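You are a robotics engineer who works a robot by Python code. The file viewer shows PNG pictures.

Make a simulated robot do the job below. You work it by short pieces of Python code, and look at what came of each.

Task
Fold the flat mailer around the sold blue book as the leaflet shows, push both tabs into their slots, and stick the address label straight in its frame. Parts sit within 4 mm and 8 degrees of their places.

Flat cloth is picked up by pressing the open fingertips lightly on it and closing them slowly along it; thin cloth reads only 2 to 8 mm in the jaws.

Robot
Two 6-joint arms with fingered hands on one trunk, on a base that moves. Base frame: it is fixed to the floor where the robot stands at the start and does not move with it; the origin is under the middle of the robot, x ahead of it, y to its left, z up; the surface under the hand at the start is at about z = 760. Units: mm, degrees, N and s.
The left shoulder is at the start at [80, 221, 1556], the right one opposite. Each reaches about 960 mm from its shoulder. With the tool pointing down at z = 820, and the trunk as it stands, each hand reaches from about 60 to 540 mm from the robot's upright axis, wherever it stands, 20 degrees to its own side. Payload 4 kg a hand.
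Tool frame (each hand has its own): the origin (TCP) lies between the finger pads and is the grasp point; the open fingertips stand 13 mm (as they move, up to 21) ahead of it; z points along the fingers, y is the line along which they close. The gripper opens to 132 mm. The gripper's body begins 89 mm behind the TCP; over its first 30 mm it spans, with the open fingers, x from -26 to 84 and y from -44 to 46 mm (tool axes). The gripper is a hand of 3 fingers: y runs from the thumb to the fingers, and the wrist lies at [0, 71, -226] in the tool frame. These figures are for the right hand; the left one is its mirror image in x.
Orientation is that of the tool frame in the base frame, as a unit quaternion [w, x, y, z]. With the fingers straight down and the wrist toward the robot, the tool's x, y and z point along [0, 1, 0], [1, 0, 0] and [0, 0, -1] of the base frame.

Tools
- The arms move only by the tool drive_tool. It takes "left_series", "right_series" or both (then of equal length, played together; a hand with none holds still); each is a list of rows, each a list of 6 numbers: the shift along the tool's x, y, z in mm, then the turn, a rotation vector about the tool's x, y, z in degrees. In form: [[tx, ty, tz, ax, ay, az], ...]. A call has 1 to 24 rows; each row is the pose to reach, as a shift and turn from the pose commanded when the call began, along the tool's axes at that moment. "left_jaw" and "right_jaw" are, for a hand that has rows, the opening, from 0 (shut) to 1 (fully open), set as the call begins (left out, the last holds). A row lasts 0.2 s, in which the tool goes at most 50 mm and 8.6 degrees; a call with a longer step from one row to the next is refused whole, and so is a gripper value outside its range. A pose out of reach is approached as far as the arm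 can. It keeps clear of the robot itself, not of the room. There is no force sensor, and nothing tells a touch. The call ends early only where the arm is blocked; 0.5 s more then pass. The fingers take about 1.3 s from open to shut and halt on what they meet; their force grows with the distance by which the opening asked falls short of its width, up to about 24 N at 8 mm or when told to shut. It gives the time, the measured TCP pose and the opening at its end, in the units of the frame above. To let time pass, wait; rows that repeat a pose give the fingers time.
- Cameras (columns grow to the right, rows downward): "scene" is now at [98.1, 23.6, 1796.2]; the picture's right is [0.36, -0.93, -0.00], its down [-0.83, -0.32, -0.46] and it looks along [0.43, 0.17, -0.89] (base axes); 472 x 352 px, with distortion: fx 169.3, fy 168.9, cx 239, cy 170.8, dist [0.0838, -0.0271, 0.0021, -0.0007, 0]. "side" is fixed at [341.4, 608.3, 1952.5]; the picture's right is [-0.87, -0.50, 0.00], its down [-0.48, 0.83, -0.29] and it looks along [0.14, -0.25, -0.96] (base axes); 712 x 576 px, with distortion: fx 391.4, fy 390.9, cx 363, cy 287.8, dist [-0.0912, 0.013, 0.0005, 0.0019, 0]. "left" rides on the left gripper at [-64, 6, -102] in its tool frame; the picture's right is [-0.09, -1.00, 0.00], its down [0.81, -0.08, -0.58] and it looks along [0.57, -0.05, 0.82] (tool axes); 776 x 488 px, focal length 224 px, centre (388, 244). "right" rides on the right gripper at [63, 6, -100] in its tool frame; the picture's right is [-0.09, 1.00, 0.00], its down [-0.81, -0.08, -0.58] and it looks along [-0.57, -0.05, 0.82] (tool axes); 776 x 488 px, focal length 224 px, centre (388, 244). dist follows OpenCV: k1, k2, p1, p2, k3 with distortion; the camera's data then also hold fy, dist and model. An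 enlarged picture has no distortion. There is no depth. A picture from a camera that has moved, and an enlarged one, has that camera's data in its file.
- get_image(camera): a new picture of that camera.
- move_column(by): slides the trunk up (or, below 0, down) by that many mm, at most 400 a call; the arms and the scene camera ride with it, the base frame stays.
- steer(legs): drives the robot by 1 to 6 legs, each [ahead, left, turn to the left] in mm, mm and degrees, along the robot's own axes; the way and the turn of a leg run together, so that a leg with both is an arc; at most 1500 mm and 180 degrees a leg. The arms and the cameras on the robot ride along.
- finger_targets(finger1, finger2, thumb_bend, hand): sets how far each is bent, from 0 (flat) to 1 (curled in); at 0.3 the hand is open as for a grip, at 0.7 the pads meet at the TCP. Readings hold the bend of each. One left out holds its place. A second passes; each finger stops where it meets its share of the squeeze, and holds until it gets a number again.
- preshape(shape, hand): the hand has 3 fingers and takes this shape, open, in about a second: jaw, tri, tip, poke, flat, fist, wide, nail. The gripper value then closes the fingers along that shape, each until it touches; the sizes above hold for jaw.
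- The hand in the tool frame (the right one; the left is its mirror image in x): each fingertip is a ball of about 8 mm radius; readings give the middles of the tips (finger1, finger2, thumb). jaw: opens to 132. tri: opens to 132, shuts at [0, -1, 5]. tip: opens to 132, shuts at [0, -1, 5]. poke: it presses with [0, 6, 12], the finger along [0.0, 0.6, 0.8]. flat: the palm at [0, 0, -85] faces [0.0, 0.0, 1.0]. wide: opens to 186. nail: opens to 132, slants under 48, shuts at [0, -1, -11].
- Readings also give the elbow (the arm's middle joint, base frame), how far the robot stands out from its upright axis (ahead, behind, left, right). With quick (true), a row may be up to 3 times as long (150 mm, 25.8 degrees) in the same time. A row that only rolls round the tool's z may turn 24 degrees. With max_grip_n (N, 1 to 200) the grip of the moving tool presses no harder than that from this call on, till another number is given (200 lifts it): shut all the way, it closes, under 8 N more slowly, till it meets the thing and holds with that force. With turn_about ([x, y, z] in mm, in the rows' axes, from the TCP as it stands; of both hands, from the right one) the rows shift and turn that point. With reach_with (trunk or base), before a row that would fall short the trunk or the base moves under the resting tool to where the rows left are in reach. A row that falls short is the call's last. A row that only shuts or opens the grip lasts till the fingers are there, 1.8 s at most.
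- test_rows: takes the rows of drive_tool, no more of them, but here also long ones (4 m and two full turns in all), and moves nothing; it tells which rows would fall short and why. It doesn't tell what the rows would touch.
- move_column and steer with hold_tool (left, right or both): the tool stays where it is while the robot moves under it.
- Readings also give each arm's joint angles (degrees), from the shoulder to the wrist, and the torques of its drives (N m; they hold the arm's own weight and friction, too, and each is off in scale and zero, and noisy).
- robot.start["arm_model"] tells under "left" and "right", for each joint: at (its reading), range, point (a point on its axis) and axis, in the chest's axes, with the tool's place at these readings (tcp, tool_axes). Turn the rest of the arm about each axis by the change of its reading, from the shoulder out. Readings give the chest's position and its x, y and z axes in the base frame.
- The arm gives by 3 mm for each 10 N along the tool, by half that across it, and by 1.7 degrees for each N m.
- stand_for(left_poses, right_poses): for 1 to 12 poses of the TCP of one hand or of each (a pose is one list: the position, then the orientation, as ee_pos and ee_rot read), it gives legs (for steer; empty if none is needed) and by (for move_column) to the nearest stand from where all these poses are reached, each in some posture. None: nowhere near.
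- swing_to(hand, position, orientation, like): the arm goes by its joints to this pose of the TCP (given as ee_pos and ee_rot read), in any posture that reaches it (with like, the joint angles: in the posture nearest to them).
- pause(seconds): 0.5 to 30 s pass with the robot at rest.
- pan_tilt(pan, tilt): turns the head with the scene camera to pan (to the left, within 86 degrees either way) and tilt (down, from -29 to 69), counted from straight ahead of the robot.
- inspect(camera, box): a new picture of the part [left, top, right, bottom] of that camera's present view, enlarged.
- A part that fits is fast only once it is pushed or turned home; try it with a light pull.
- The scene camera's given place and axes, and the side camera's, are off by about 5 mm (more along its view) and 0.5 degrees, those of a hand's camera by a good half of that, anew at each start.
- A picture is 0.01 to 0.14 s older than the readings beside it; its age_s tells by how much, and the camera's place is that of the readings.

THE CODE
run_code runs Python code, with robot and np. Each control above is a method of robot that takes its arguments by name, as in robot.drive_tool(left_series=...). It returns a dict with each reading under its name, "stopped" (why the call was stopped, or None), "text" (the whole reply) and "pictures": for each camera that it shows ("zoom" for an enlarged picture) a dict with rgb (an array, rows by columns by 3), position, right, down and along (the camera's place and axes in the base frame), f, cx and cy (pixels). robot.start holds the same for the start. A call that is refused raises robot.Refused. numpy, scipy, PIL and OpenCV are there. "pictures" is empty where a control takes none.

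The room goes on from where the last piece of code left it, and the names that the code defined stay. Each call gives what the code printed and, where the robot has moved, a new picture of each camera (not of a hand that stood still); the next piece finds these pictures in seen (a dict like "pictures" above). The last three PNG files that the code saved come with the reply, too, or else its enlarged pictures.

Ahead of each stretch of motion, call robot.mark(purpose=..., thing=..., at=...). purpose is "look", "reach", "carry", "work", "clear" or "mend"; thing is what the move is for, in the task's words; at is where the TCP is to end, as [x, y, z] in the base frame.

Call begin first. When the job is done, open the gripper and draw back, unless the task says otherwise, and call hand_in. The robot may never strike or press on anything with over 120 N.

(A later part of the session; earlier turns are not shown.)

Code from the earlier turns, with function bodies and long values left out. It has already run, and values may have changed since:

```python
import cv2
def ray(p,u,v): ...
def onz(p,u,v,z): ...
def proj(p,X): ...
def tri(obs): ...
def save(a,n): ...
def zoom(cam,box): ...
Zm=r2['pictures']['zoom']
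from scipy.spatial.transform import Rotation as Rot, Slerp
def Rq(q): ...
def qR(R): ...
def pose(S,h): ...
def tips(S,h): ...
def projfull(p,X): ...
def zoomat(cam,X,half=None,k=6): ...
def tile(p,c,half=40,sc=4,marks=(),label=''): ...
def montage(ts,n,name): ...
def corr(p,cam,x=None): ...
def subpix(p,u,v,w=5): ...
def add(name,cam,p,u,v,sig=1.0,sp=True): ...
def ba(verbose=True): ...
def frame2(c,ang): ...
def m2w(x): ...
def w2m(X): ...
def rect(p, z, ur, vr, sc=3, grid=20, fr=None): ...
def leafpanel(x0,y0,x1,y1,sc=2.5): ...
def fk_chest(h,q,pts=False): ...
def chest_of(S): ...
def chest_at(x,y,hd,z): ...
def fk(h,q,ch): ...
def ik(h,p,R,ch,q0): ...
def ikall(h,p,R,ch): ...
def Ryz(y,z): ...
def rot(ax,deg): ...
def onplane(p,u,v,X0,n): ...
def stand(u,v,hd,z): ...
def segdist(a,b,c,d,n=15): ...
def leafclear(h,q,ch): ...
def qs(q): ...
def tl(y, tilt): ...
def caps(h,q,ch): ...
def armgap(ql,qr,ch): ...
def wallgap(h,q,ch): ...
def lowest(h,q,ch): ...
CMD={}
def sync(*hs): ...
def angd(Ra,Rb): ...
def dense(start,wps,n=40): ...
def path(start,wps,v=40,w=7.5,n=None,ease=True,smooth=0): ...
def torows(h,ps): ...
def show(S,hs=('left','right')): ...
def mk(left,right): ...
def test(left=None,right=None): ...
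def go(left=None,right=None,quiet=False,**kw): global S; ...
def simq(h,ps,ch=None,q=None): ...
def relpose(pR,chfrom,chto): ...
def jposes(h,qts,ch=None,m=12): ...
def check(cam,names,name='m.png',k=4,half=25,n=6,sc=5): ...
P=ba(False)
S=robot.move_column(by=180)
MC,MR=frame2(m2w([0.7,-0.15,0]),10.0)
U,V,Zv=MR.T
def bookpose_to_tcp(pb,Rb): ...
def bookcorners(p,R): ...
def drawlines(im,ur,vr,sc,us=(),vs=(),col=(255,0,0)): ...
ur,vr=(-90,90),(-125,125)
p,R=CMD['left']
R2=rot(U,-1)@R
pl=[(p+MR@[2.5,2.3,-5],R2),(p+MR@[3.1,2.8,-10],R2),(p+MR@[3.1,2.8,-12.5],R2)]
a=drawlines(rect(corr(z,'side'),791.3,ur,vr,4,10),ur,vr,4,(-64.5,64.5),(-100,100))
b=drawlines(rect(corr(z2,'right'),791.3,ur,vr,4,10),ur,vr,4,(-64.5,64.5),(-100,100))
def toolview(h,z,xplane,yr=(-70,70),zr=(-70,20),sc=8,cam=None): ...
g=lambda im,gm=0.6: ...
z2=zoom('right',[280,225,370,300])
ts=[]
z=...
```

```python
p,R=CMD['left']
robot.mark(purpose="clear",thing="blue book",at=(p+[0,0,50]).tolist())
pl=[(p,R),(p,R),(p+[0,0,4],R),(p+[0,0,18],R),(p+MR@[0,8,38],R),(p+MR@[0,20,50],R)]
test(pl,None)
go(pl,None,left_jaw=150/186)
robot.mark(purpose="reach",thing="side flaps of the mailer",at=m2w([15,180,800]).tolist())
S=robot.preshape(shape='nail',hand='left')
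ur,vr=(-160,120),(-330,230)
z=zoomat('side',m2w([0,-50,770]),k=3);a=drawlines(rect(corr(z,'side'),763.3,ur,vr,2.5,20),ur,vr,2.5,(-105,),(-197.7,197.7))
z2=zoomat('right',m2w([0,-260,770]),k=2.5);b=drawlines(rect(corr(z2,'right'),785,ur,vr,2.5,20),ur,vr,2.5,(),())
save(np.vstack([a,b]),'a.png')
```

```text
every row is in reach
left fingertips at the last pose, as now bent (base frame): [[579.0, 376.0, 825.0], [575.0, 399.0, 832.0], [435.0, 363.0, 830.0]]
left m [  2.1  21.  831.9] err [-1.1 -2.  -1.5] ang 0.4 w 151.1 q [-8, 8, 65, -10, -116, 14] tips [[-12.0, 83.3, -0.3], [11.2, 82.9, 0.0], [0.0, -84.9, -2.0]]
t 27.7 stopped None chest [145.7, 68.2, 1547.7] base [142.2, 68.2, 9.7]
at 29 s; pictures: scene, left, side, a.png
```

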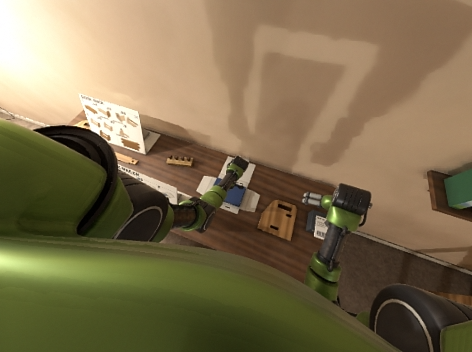

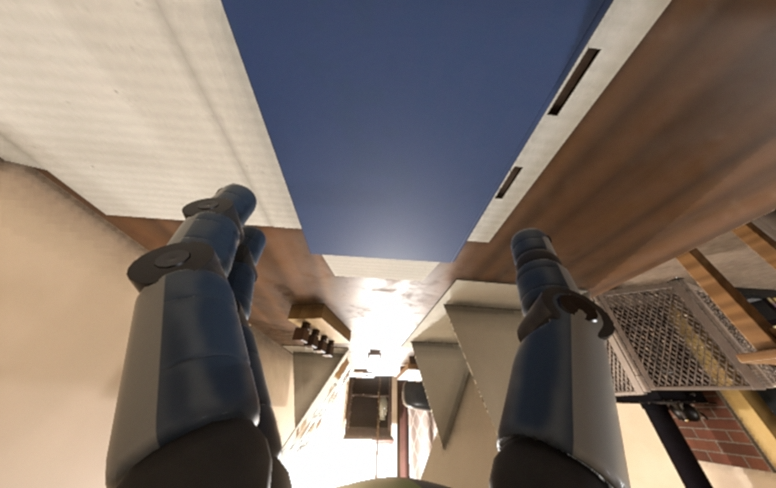

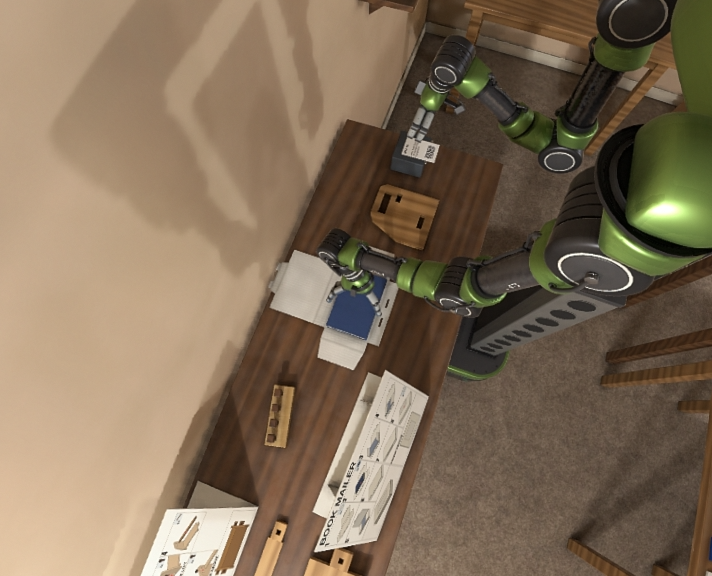

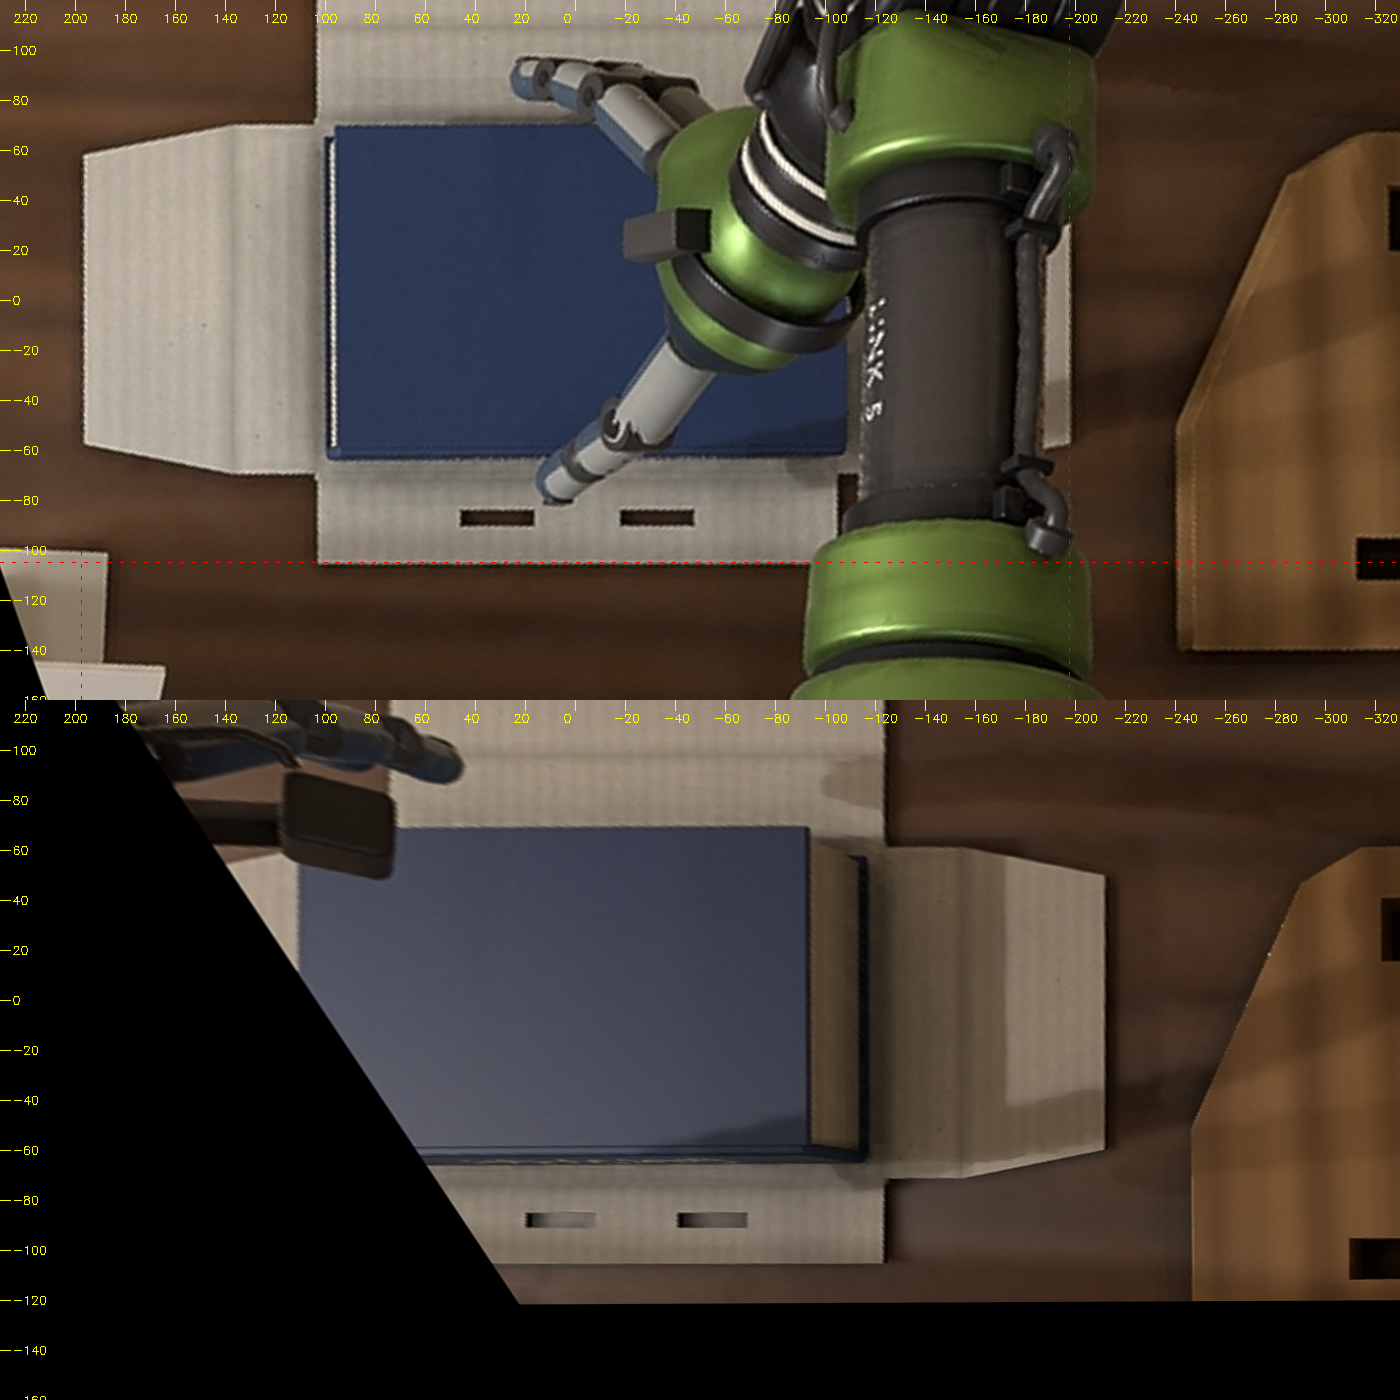

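```python
TH=np.array([0.5,-31,-11.8])
def at(Xm,R,pt=TH): return (m2w(Xm)-R@np.asarray(pt,float),R)
def rep(pl,pr,every=1):
    ch=chest_of(S);n=max(len(pl or []),len(pr or []))
    ql=simq('left',list(pl)+[pl[-1]]*(n-len(pl))) if pl else [(np.array(S['left_joint angles']),0)]*n
    qr=simq('right',list(pr)+[pr[-1]]*(n-len(pr))) if pr else [(np.array(S['right_joint angles']),0)]*n
    for i,((a,ea),(b,eb)) in enumerate(zip(ql,qr)):
        if i%every==0 or i==n-1 or ea>2 or eb>2: print(i,qs(a),round(ea),qs(b),round(eb),'gap',round(armgap(a,b,ch)),'leaf',round(leafclear('left',a,ch)),'wall',round(wallgap('left',a,ch)),round(wallgap('right',b,ch)))
sync('right')
HL=at([12,209,783],tl(-V,25));HR=at([12,-209,783],tl(V,25))
p0,R0=CMD['left']
def slerpR(Ra,Rb,s): return Ra@Rot.from_rotvec(Rot.from_matrix(Ra.T@Rb).as_rotvec()*s).as_matrix()
pl=path(CMD['left'],[(m2w([15,120,830]),slerpR(R0,HL[1],0.6)),HL],smooth=8)
pr=path(CMD['right'],[(m2w([10,-200,860]),slerpR(CMD['right'][1],HR[1],0.85)),HR],n=len(pl),smooth=8)
rep(pl,pr)
ch=chest_of(S)
for n,h,T in [('Lup','left',at([12,120,850],tl(-V,30))),('Lend','left',at([12,70,804],tl(-V,40))),('Rend','right',at([12,-70,804],tl(V,40)))]:
    q,e=ik(h,*T,ch,[0,10,0,60,-20,-80,-80]);print(n,qs(q),round(e),round(leafclear(h,q,ch)))
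test(pl,pr)
```

```text
0 [-7, 8, 65, -13, -115, 9] 0 [-3, -12, 133, -17, -110, -92] 0 gap 225 leaf 181 wall 181 290
1 [-5, 6, 68, -16, -113, -1] 0 [-7, -12, 130, -17, -108, -88] 0 gap 215 leaf 175 wall 183 288
2 [-3, 4, 71, -20, -111, -10] 0 [-10, -12, 126, -17, -106, -84] 0 gap 207 leaf 170 wall 184 283
3 [0, 3, 73, -23, -107, -19] 0 [-13, -12, 122, -17, -105, -80] 0 gap 203 leaf 165 wall 185 279
4 [3, 2, 75, -25, -104, -28] 0 [-16, -11, 117, -17, -103, -77] 0 gap 202 leaf 154 wall 188 274
5 [5, 1, 76, -26, -100, -37] 0 [-19, -9, 113, -17, -102, -73] 0 gap 204 leaf 142 wall 192 270
6 [8, 0, 77, -27, -96, -46] 0 [-22, -8, 108, -16, -100, -70] 0 gap 208 leaf 133 wall 196 266
7 [12, 0, 77, -28, -91, -55] 0 [-24, -6, 102, -16, -98, -67] 0 gap 214 leaf 124 wall 201 261
8 [15, 0, 77, -27, -87, -64] 0 [-26, -4, 97, -15, -96, -64] 0 gap 211 leaf 112 wall 208 257
9 [18, 1, 75, -26, -82, -73] 0 [-28, -1, 90, -15, -94, -62] 0 gap 193 leaf 97 wall 215 252
10 [21, 2, 73, -24, -76, -82] 0 [-30, 2, 84, -14, -91, -59] 0 gap 176 leaf 84 wall 224 247
11 [24, 3, 70, -22, -72, -91] 0 [-32, 4, 77, -13, -88, -57] 0 gap 162 leaf 71 wall 233 244
12 [27, 5, 66, -20, -67, -100] 0 [-33, 7, 69, -13, -83, -55] 0 gap 155 leaf 59 wall 240 242
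13 [30, 8, 61, -17, -63, -109] 0 [-34, 10, 59, -13, -78, -53] 0 gap 154 leaf 49 wall 240 240
14 [31, 9, 58, -15, -61, -114] 0 [-34, 13, 54, -13, -75, -52] 0 gap 155 leaf 44 wall 239 239
Lup [22, 0, 82, -10, -78, -110] 0 95
Lend [20, 2, 69, 0, -72, -110] 0 82
Rend [-42, 21, 43, 0, -65, -48] 0 307
every row is in reach
left fingertips at the last pose, as now bent (base frame): [[488.0, 456.0, 812.0], [512.0, 459.0, 812.0], [476.0, 592.0, 749.0]]
right fingertips at the last pose, as now bent (base frame): [[537.0, 201.0, 807.0], [561.0, 205.0, 807.0], [559.0, 149.0, 782.0]]
at 29 s; pictures: scene, side
```

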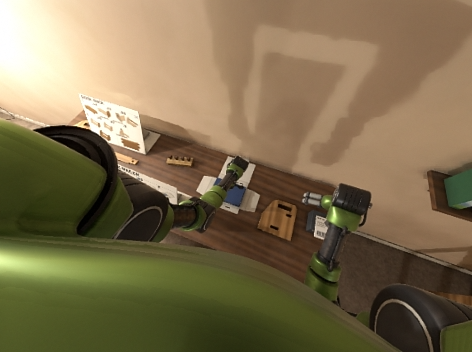

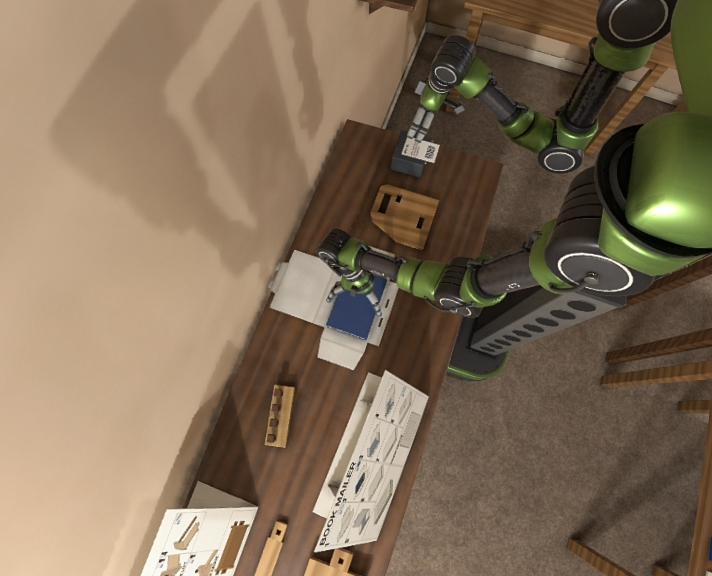

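```python
robot.mark(purpose="reach",thing="side flaps of the mailer",at=HL[0].tolist())
go(pl,pr,left_jaw=44/132)
for h in ['left','right']: print(h,w2m(tips(S,h)))
def closeup(h,X=None,k=4,gm=0.7):
    X=tips(S,h)[2] if X is None else X
    return g(zoomat(h,X,k=k)['rgb'],gm)
save(np.hstack([closeup('left'),closeup('right')]),'a.png')
```

```text
left m [  8.2 171.9 784.4] err [-3.3 -4.  -1. ] ang 0.4 w 44.1 q [31, 8, 60, -15, -61, -114] tips [[-12.2, 30.4, -10.3], [12.0, 29.5, -11.6], [-0.8, -31.1, -11.8]]
right m [  13.5 -175.1  781.9] err [ 1.   0.8 -3.5] ang 0.2 w 43.1 q [-34, 12, 55, -13, -76, -52] tips [[11.8, 28.7, -10.7], [-12.5, 29.5, -11.3], [0.9, -31.0, -11.8]]
t 32.9 stopped None chest [144.7, 69.8, 1547.1] base [142.2, 68.2, 9.7]
left [[ -3.8 148.6 806.6]
 [ 20.4 150.1 807.2]
 [  7.2 205.1 782.1]]
right [[   1.7 -153.5  803.6]
 [  26.  -153.   804.5]
 [  12.6 -208.2  779.6]]
at 33 s; pictures: scene, right, left, side, a.png
```

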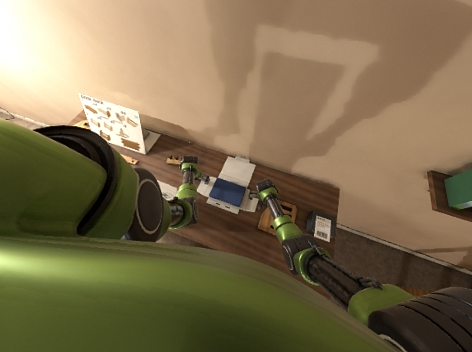

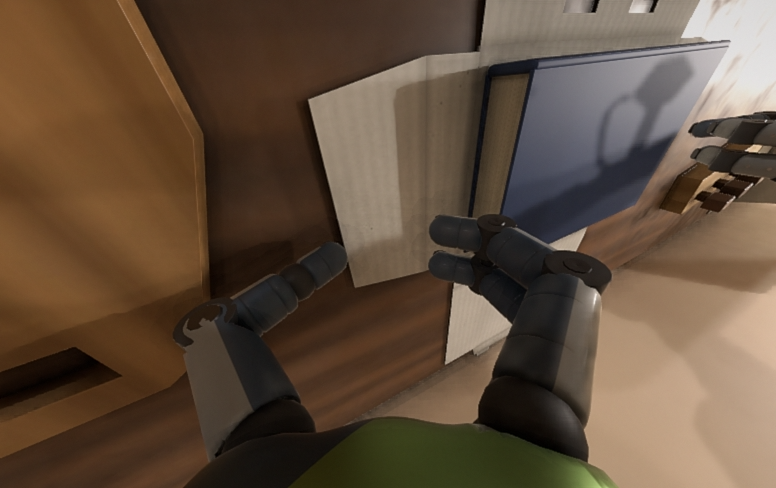

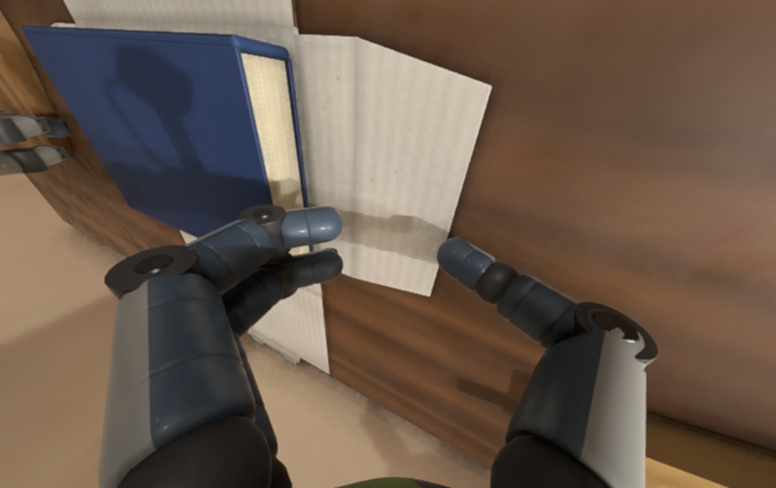

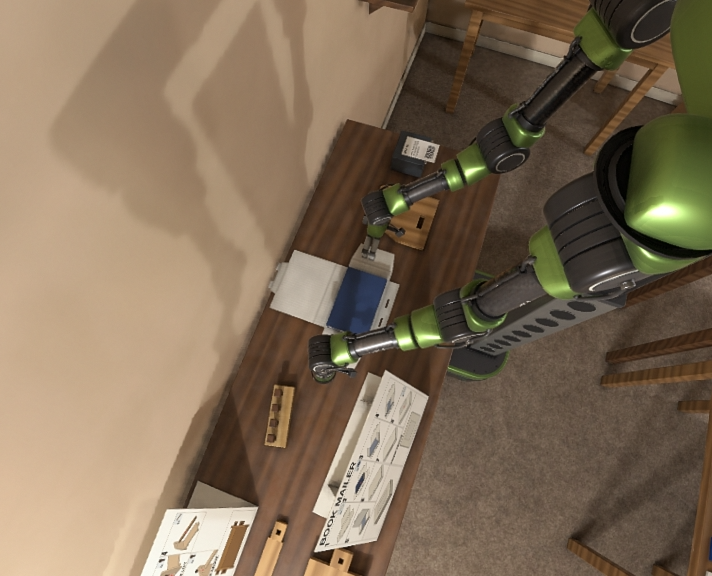

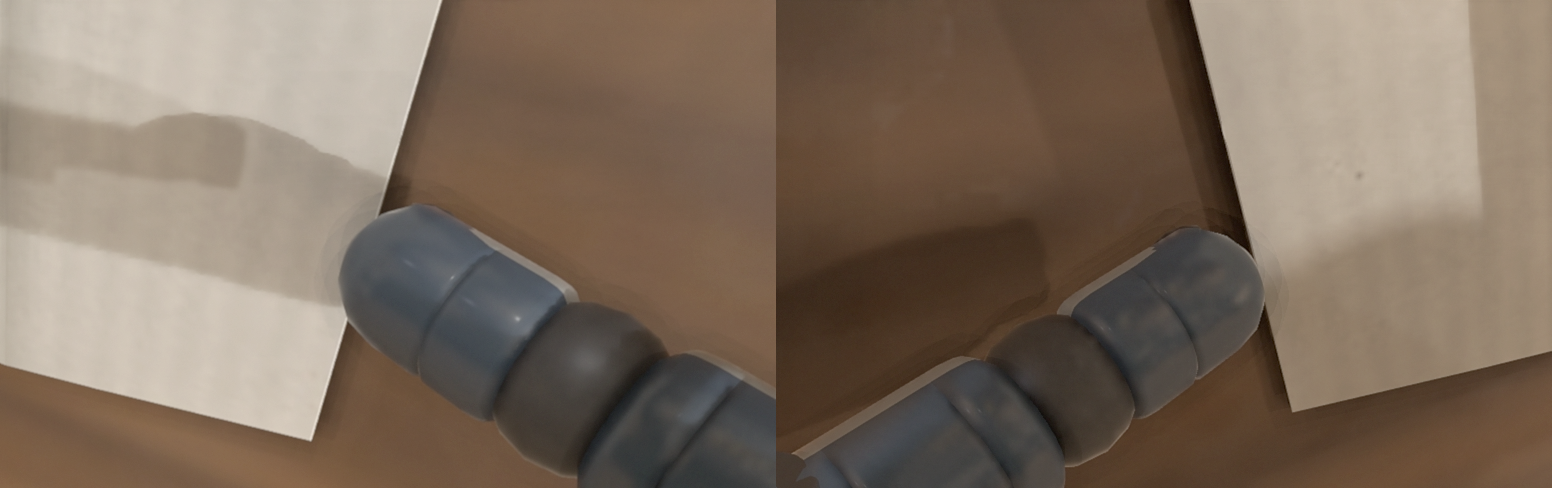

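```python
add('fL1','side',Zm,292,487,.7);P['fL1']=m2w([58,197,763.3])
t1,o1=check('left',['fL1','fL2','bNL','lidL'],k=3,half=30)
t2,o2=check('right',['fR1','fR2','bNR','lidR'],k=3,half=30)
montage(t1+t2,4,'m.png')
```

```text
at 33 s; pictures: m.png
```

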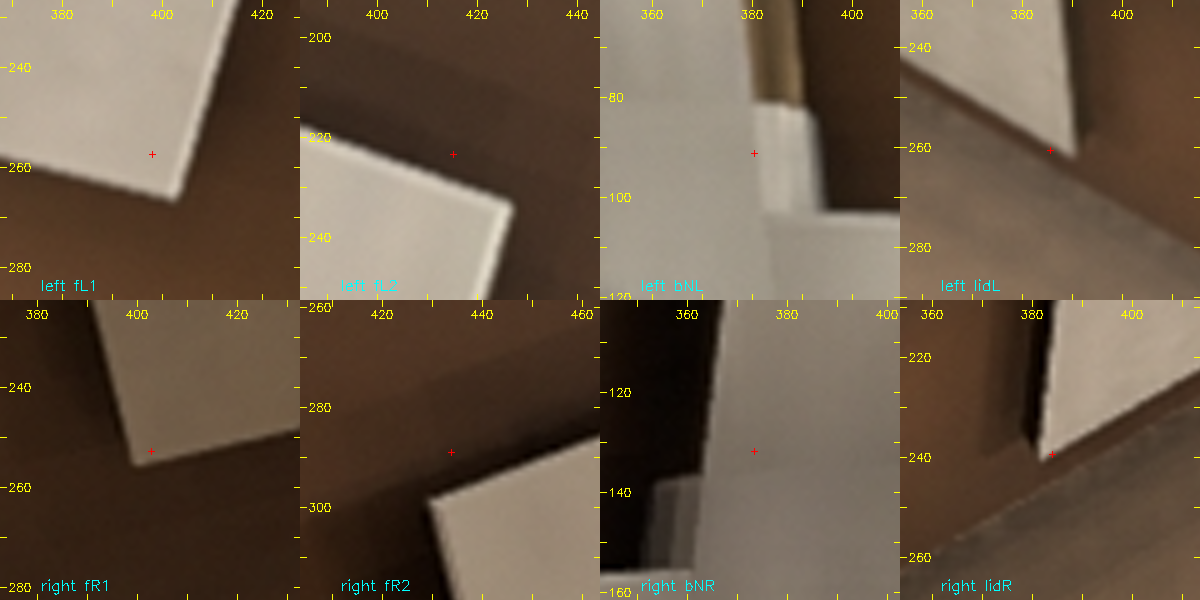

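```python
for n,uv in [('fL1',(403,266.5)),('fL2',(424,232.5)),('lidL',(390.5,262))]: add(n,'left',o1[n][0],*uv,1.5,n!='fL2')
for n,uv in [('fR1',(399.3,255.6)),('fR2',(429.3,298.5)),('lidR',(381.6,240.6))]: add(n,'right',o2[n][0],*uv,1.5)
P=ba(True)
for k in ['bFR','bNR','bNL','bFL','fR1','fR2','fL1','fL2','frR','frL','lidR','lidL']: print(k,w2m(P[k]))
```

```text
side [-0.62, -2.12, -1.17, -0.21, -0.09, 0.28]
scene [2.8, -0.93, -7.6, -0.43, 0.02, 0.13]
left [-1.57, -1.05, 6.36, 0.42, 0.04, 0.07]
right [-2.45, -4.81, -10.22, -0.12, 0.34, -0.08]
t0left0  [('le', [3.0, 0.5])]
t0left1  [('si', [0.7, 2.7]), ('le', [1.0, 6.7])]
t0left2  [('si', [2.6, -1.4]), ('sc', [-1.2, -2.7]), ('le', [2.2, 9.4])]
t0right0  [('si', [0.4, -0.2]), ('ri', [-0.4, -0.3])]
t0right1  [('ri', [-4.1, 5.0])]
t0right2  [('si', [1.0, -2.5]), ('sc', [1.4, -0.4]), ('ri', [-2.3, 4.2])]
bFL [561.2 468.9 762. ] [('ri', [1.2, -0.9]), ('si', [0.0, -0.0]), ('ri', [-0.7, 0.5])]
bFR [597.6 262.1 762.4] [('si', [0.3, -0.0]), ('le', [-0.3, 0.3]), ('sc', [0.5, 0.2])]
bNL [422.9 444.4 762. ] [('si', [-0.1, 0.0]), ('le', [0.1, -0.0])]
bNR [458.  237.9 763. ] [('si', [-0.6, -0.2]), ('le', [0.2, -0.2]), ('sc', [-0.8, 0.6])]
fL1 [532.9 558.1 764.3] [('si', [-0.2, 0.6]), ('le', [-0.8, -0.2])]
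fL2 [419.5 537.7 761.3] [('ri', [-0.1, -0.0]), ('si', [-0.3, 0.0]), ('le', [-0.0, -0.2])]
fR1 [601.8 168.3 763.2] [('si', [0.1, -0.4]), ('le', [-0.1, -0.3]), ('sc', [0.1, -0.3]), ('ri', [1.0, -0.5]), ('ri', [-0.4, 0.2]), ('ri', [0.6, -0.7])]
fR2 [488.1 148.1 762.2] [('si', [-0.2, -0.3]), ('sc', [0.1, 0.1]), ('ri', [0.3, -0.1]), ('ri', [-1.3, 0.9]), ('ri', [0.4, -0.6])]
frL [387.9 437.  762.7] [('si', [0.3, 0.1]), ('le', [0.1, -0.4]), ('ri', [1.8, -0.6]), ('ri', [-0.3, 1.0])]
frR [424.1 232.  762.3] [('si', [-0.1, -0.1]), ('sc', [-0.0, 0.1]), ('ri', [1.1, -0.9]), ('ri', [-0.6, 0.3])]
kBFL [803.5   1.1 760.4] [('si', [0.9, 0.2]), ('sc', [0.0, -0.6]), ('le', [-1.1, -0.3])]
kBSL [691.3 -63.4 760.3] [('sc', [0.9, 1.3]), ('ri', [0.5, -2.4]), ('si', [0.1, -0.8])]
kBSR [705.9 -86.9 760.5] [('sc', [0.1, 0.4]), ('ri', [0.4, -0.3])]
kTFL [803.8   0.6 960.2] [('si', [0.4, 0.7]), ('sc', [-0.0, 0.0]), ('le', [-0.5, -0.9])]
kTFR [818.1 -24.  959.3] [('si', [0.2, 1.1]), ('sc', [1.0, 0.4]), ('le', [-2.0, -5.2])]
kTSL [691.2 -61.3 962.1] [('si', [-0.5, -1.1]), ('sc', [-0.9, 0.9])]
kTSR [705.5 -86.5 959.6] [('si', [-2.4, -1.0]), ('sc', [0.9, 1.1]), ('ri', [-5.7, -2.3])]
lfarL [ 629.5 -154.8  836.8] [('si', [0.5, -0.2]), ('ri', [0.0, 0.3]), ('sc', [-2.7, -1.3]), ('le', [0.6, 0.1]), ('ri', [-0.2, 0.0]), ('le', [-0.9, 0.1])]
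lfarR [ 645.2 -228.9  836.9] [('si', [-0.1, 0.4]), ('ri', [-0.2, 0.2]), ('sc', [0.2, -0.1]), ('le', [-0.2, 0.1]), ('ri', [-0.2, 0.3])]
lidL [746.3 500.4 763.1] [('si', [-0.4, 0.2]), ('le', [0.3, 0.5]), ('ri', [0.7, -0.5]), ('ri', [-0.8, 0.5]), ('le', [-0.9, -0.9])]
lidR [782.4 295.1 763.2] [('si', [0.0, -0.3]), ('le', [-0.1, 0.3]), ('sc', [0.5, -0.2]), ('ri', [0.5, -0.6]), ('ri', [-0.8, 0.1]), ('ri', [0.5, -0.7])]
lnearL [ 518.3 -178.2  836.6] [('si', [0.1, -0.3]), ('ri', [0.3, -0.3]), ('sc', [0.4, 0.1]), ('le', [1.0, 0.2]), ('ri', [0.2, 0.1])]
lnearR [ 534.  -252.3  837. ] [('si', [-0.5, 0.1]), ('ri', [-0.1, -0.5]), ('sc', [0.1, -0.2]), ('le', [0.7, -0.3]), ('ri', [-0.3, 0.1])]
tabc [ 896.7 -245.9  760. ] [('si', [0.2, 0.5]), ('ri', [0.7, 0.9]), ('sc', [-1.7, 0.9])]
tbLa [791.2 424.1 762. ] [('si', [-0.0, -0.0]), ('le', [0.0, 0.0])]
tbLb [787.2 445.7 762.6] [('si', [-0.1, -0.1]), ('le', [0.2, 0.0])]
tbLc [783.2 420.7 761.4] [('si', [0.2, 0.1]), ('le', [-0.4, -0.0])]
tbRa [802.2 361.1 762.3] [('si', [0.2, 0.1]), ('le', [-0.3, -0.0])]
tbRb [798.3 382.7 762.8] [('si', [-0.2, -0.1]), ('le', [0.3, 0.0])]
tbRc [789.6 383.1 762.2] [('si', [-0.1, -0.1]), ('le', [0.2, 0.0])]
tkL0 [754.6 453.2 762.3] [('si', [-0.1, -0.1]), ('le', [0.2, 0.0])]
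tkL1 [777.3 451.  762.1] [('si', [-0.1, -0.0]), ('le', [0.1, 0.0])]
tkR0 [774.3 342.8 762. ] [('si', [0.1, 0.0]), ('le', [-0.1, -0.0])]
tkR1 [794.8 352.7 761.9] [('si', [0.1, 0.1]), ('le', [-0.2, -0.0])]
bFR [  71.1 -104.6  762.4]
bNR [ -70.6 -104.2  763. ]
bNL [-69.3 105.2 762. ]
bFL [ 71.1 105.4 762. ]
fR1 [  59.  -197.8  763.2]
fR2 [ -56.5 -197.9  762.2]
fL1 [ 58.8 198.1 764.3]
fL2 [-56.5 197.7 761.3]
frR [-105.  -104.2  762.3]
frL [-105.   104.   762.7]
lidR [ 258.8 -104.1  763.2]
lidL [259.  104.3 763.1]
at 33 s; pictures: none, as the robot has not moved
```

```python
def tipm(h,i=2): return w2m(tips(S,h)[i])
def shift(h,d,R=None,pt=TH):
    # pose with the point pt shifted by d (mailer axes) from the commanded pose, optionally with a new orientation
    p,R0=CMD[h];X=p+R0@pt+MR@np.asarray(d,float);R=R0 if R is None else R
    return (X-R@pt,R)
dl=np.array([11,207.5,768.8])-tipm('left');dr=np.array([11,-207.5,768.8])-tipm('right')
pl=[shift('left',dl*[1,1,.5]),shift('left',dl*[1,1,.85]),shift('left',dl)];pr=[shift('right',dr*[1,1,.5]),shift('right',dr*[1,1,.85]),shift('right',dr)]
go(pl,pr)
for h in ['left','right']: print(h,tipm(h),S[h+'_joint torques'])
save(np.hstack([closeup('left'),closeup('right')]),'a.png')
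```

```text
left m [ 12.5 175.5 771.3] err [-2.9 -2.8 -0.8] ang 0.5 w 44.0 q [31, 10, 55, -16, -58, -113] tips [[-12.2, 30.4, -10.3], [12.0, 29.5, -11.6], [-0.8, -31.1, -11.8]]
right m [  12.5 -174.9  773.7] err [ 1.6  0.3 -0.9] ang 0.2 w 43.1 q [-34, 13, 52, -13, -73, -51] tips [[11.8, 28.7, -10.7], [-12.5, 29.5, -11.3], [0.9, -31.0, -11.8]]
t 34.6 stopped None chest [144.7, 69.9, 1547.1] base [142.2, 68.2, 9.7]
left [ 11.5 208.7 769. ] [-0.25, 9.78, -0.43, 5.37, -0.32, 0.14, -0.05]
right [  11.6 -208.   771.4] [-1.3, 10.89, -0.7, 2.25, -0.09, -0.21, 0.2]
at 35 s; pictures: scene, right, left, side, a.png
```

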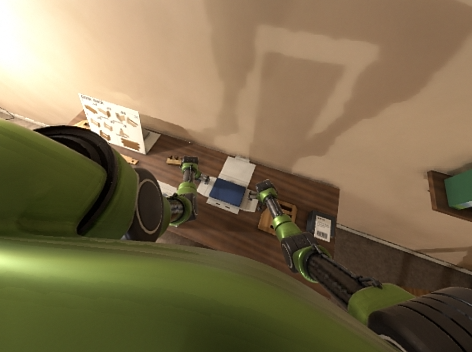

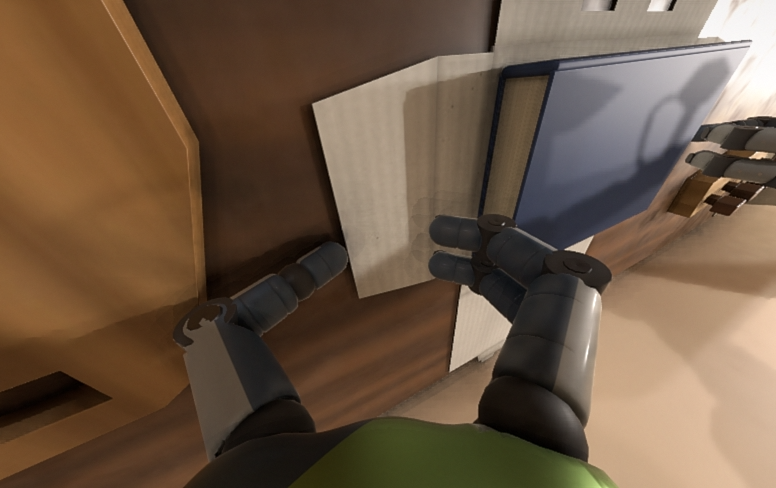

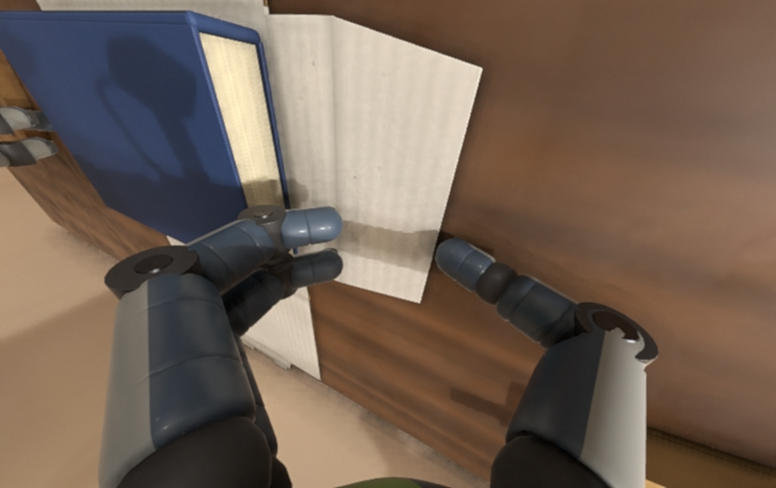

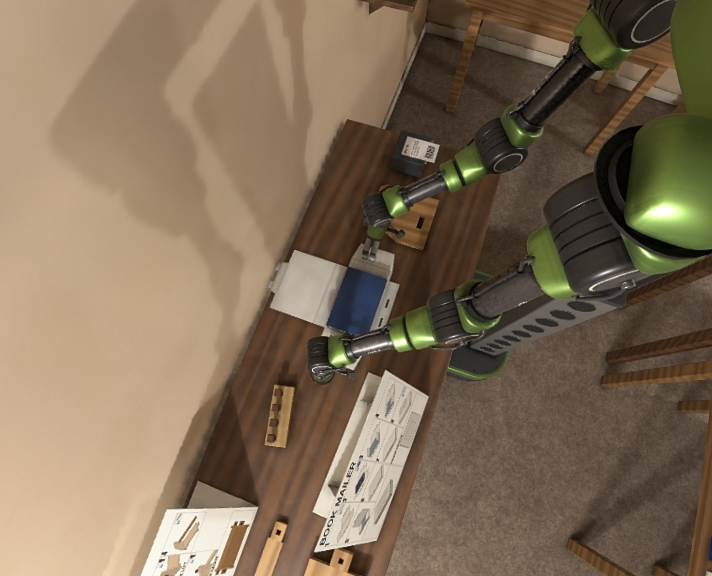

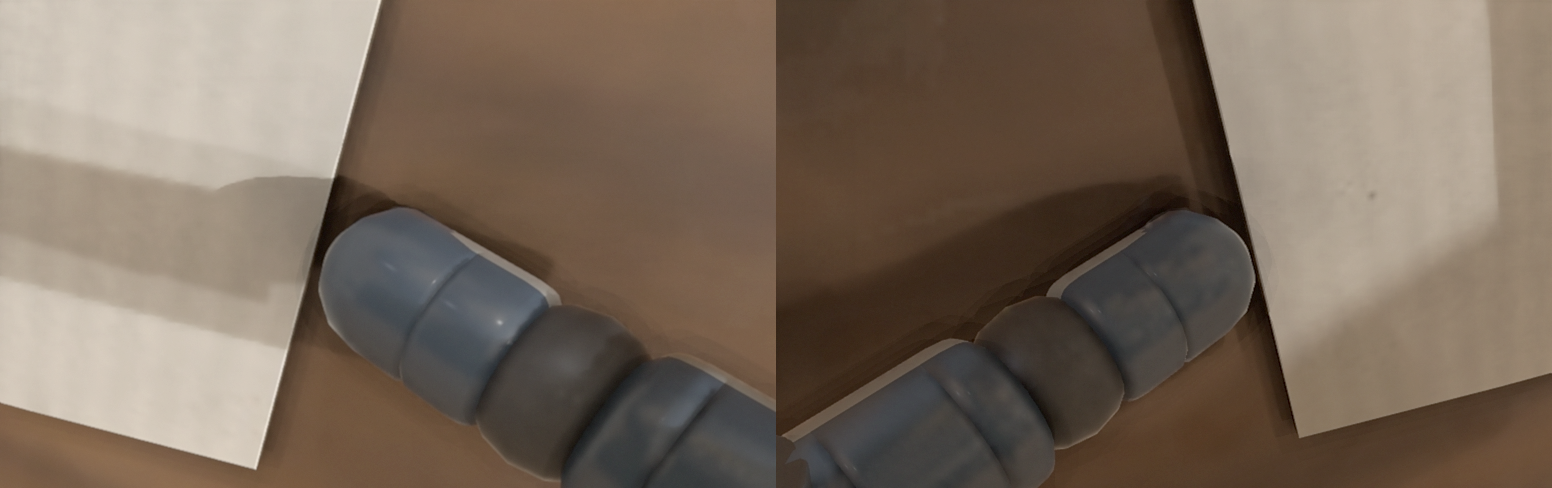

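```python
robot.mark(purpose="work",thing="side flaps of the mailer",at=m2w([12,165,772]).tolist())
pl=[shift('left',[0,-3,-2]),shift('left',[0,-7,-2]),shift('left',[0,-10.5,-2])];pr=[shift('right',[0,3,0.3]),shift('right',[0,7,0.5]),shift('right',[0,10,0.5])]
go(pl,pr)
for h in ['left','right']: print(h,tipm(h),S[h+'_joint torques'])
save(np.hstack([closeup('left'),closeup('right')]),'a.png')
```

```text
left m [ 13.9 169.1 773.2] err [-1.5  1.3  3.1] ang 0.5 w 45.5 q [30, 9, 56, -16, -59, -112] tips [[-12.2, 30.4, -10.3], [12.0, 29.5, -11.6], [0.4, -32.6, -11.9]]
right m [  11.7 -167.   774.6] err [ 0.7 -1.8 -0.5] ang 0.3 w 44.5 q [-35, 14, 50, -13, -73, -50] tips [[11.8, 28.7, -10.7], [-12.5, 29.5, -11.3], [-0.6, -31.4, -11.9]]
t 35.7 stopped None chest [145.4, 70.2, 1547.4] base [142.2, 68.3, 9.7]
left [ 14.1 203.7 770.5] [-2.59, 6.5, -1.37, 3.81, 1.01, -0.22, 0.06]
right [  12.3 -200.5  772.3] [-2.45, 12.91, -0.72, 2.06, 0.4, 0.29, 0.27]
at 36 s; pictures: scene, right, left, side, a.png
```

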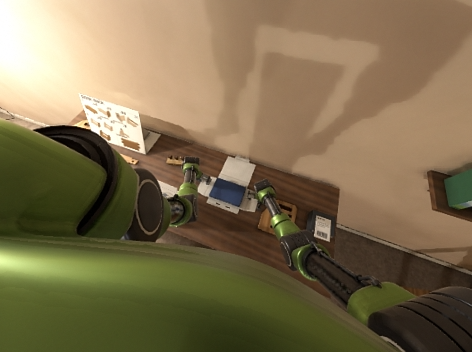

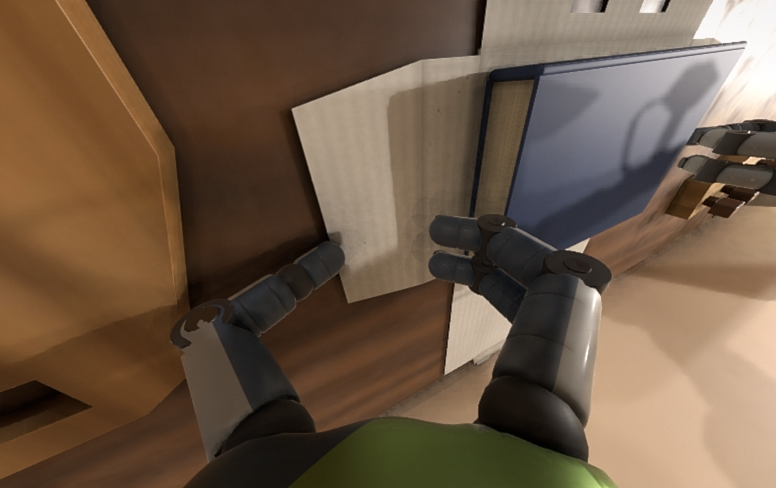

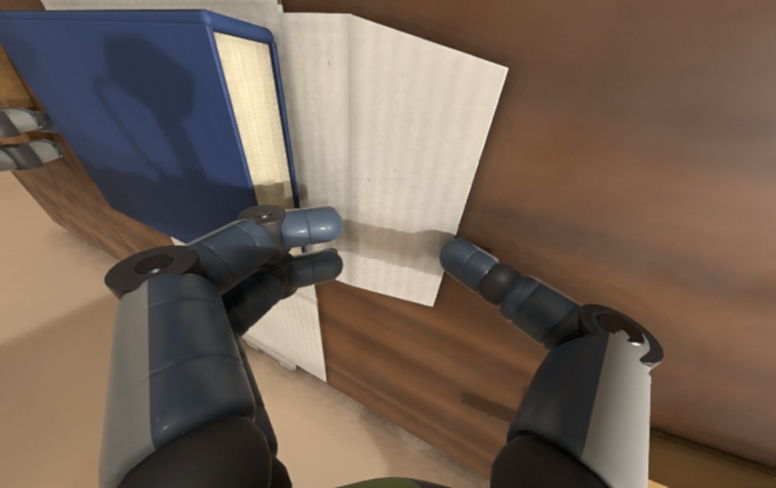

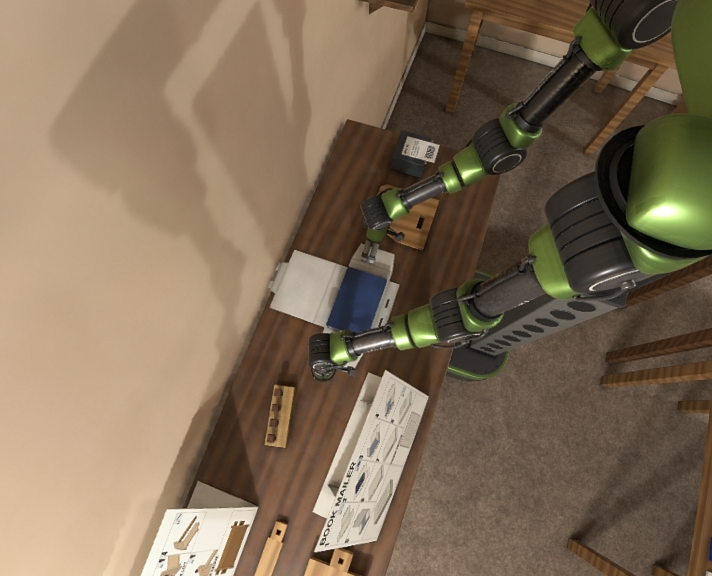

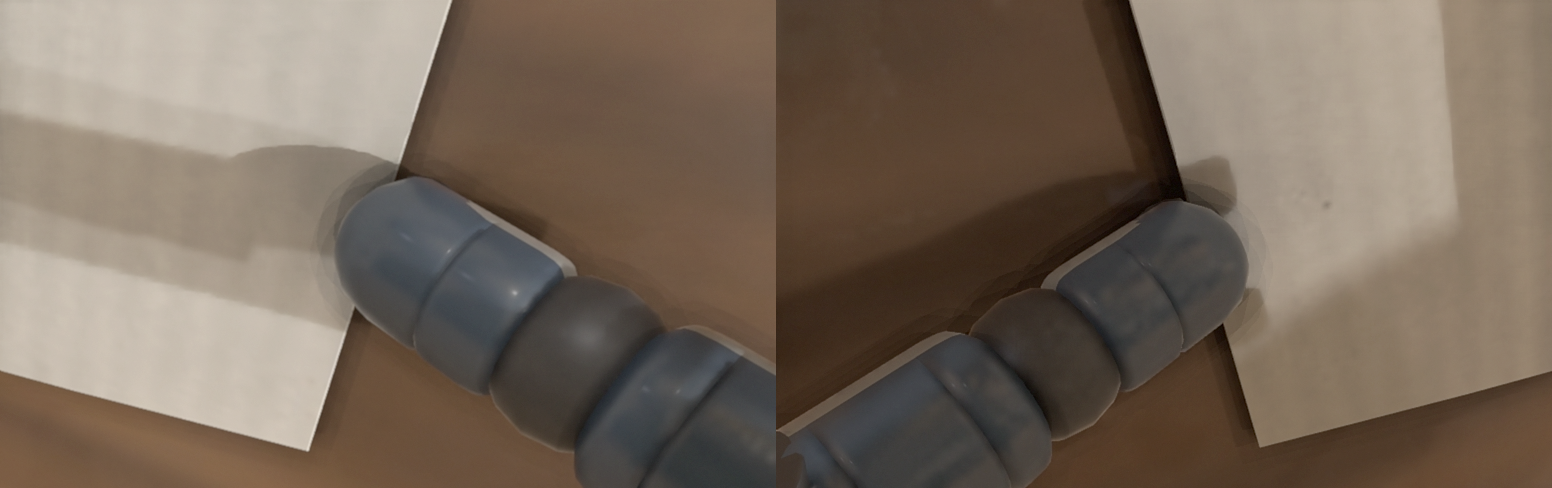

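```python
pl=[];pr=[]
for th,rr in [(0.5,93.3),(2,93.3),(5,93.1),(9,92.8),(14,92.4),(20,92),(25,91.5)]:
    a=np.radians(th);dv=rr*np.cos(a)-93.3;dz=rr*np.sin(a)
    pl.append(shift('left',[0,dv+0.5,dz+3.5]));pr.append(shift('right',[0,-dv,dz+2]))
go(pl,pr)
for h in ['left','right']: print(h,tipm(h),S[h+'_joint torques'])
```

```text
left m [ 14.4 158.7 812. ] err [-0.9  0.8 -0.3] ang 0.4 w 44.5 q [29, 5, 69, -15, -67, -113] tips [[-12.2, 30.4, -10.3], [12.0, 29.5, -11.6], [-0.1, -31.0, -12.0]]
right m [  12.2 -157.9  815.9] err [ 1.2 -3.   0.1] ang 0.7 w 43.6 q [-37, 11, 62, -13, -82, -51] tips [[11.8, 28.7, -10.7], [-12.5, 29.5, -11.3], [-0.1, -31.8, -11.7]]
t 37.8 stopped None chest [145.7, 70.4, 1547.4] base [142.2, 68.2, 9.7]
left [ 14.1 191.9 810. ] [-3.24, 5.82, -1.01, 5.04, 1.51, -0.69, 0.03]
right [  12.2 -191.7  813.5] [-3.28, 13.52, -0.76, 3.66, 1.04, 0.96, 0.23]
at 38 s; pictures: scene, right, left, side
```

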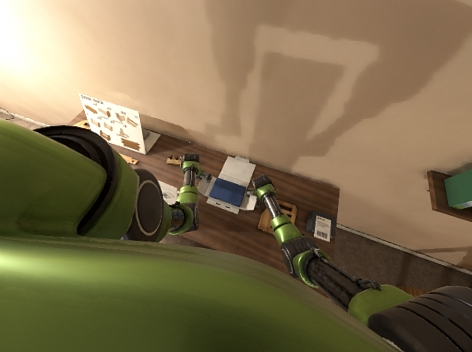

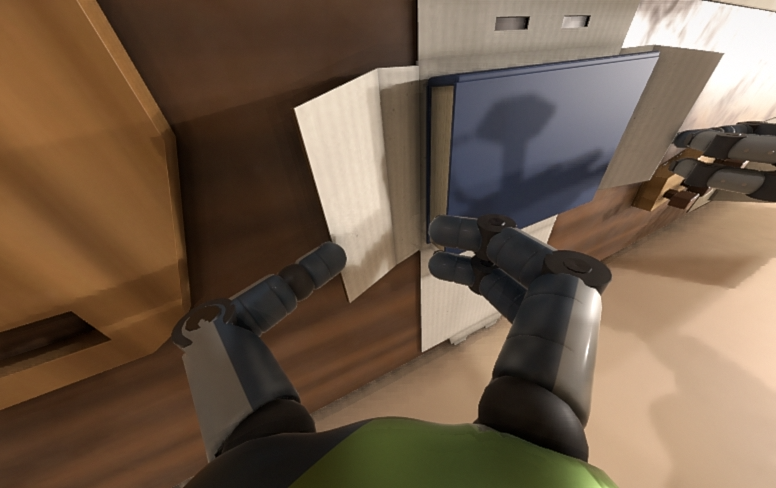

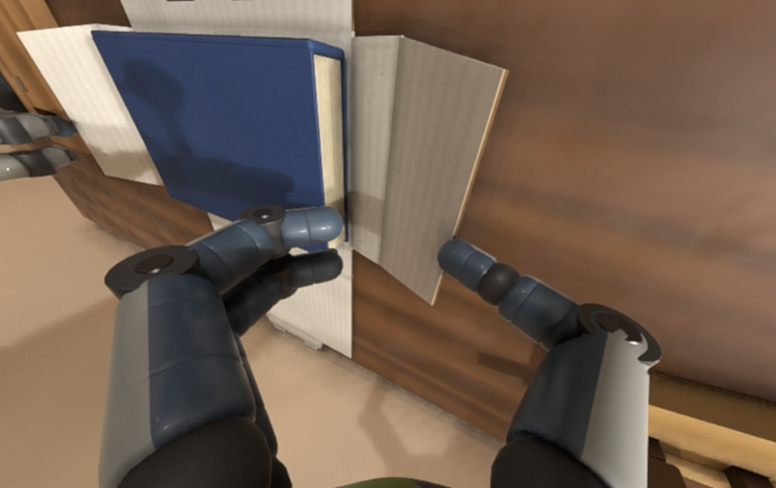

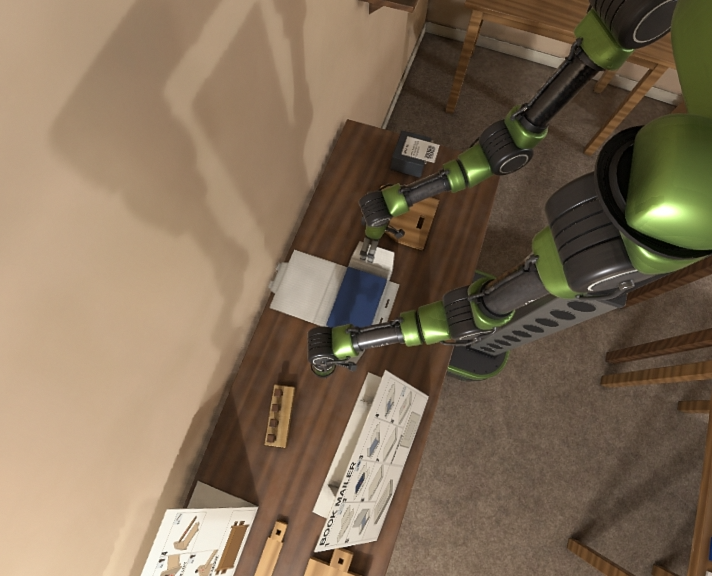

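```python
def tpath(h,pts,R=None,pt=TH,i=2,**kw):
    # path of a fingertip through points (mailer frame), keeping the present offset between command and reading
    cur=tipm(h,i);wps=[]
    for k,x in enumerate(pts):
        Rk=R[k] if isinstance(R,list) else R
        wps.append(shift(h,np.asarray(x,float)-cur,Rk,pt))
    return wps
pl=tpath('left',[[13,200,808],[13,207,799],[13,209,787],[13,208,778]])
pr=tpath('right',[[13,-201,811],[13,-209,801],[13,-211,789],[13,-210,779]])
go(pl,pr)
for h in ['left','right']: print(h,tipm(h),S[h+'_joint torques'])
```

```text
left m [ 13.  170.5 779.5] err [-1.2 -3.6 -0.8] ang 0.4 w 43.8 q [30, 9, 58, -15, -60, -113] tips [[-12.2, 30.4, -10.3], [12.0, 29.5, -11.6], [-0.1, -31.0, -12.0]]
right m [  12.6 -174.1  779.5] err [ 1.  -0.9 -1.8] ang 0.2 w 43.2 q [-34, 12, 54, -13, -75, -51] tips [[11.8, 28.7, -10.7], [-12.5, 29.5, -11.3], [-0.1, -31.8, -11.7]]
t 39.1 stopped None chest [146.5, 69.7, 1547.1] base [142.3, 68.2, 9.7]
left [ 12.8 203.6 777.1] [-1.41, 9.6, -0.76, 6.36, -0.3, 0.16, -0.05]
right [  12.7 -207.9  776.8] [-1.71, 11.26, -0.39, 2.15, -0.19, -0.1, 0.28]
at 39 s; pictures: scene, right, left, side
```

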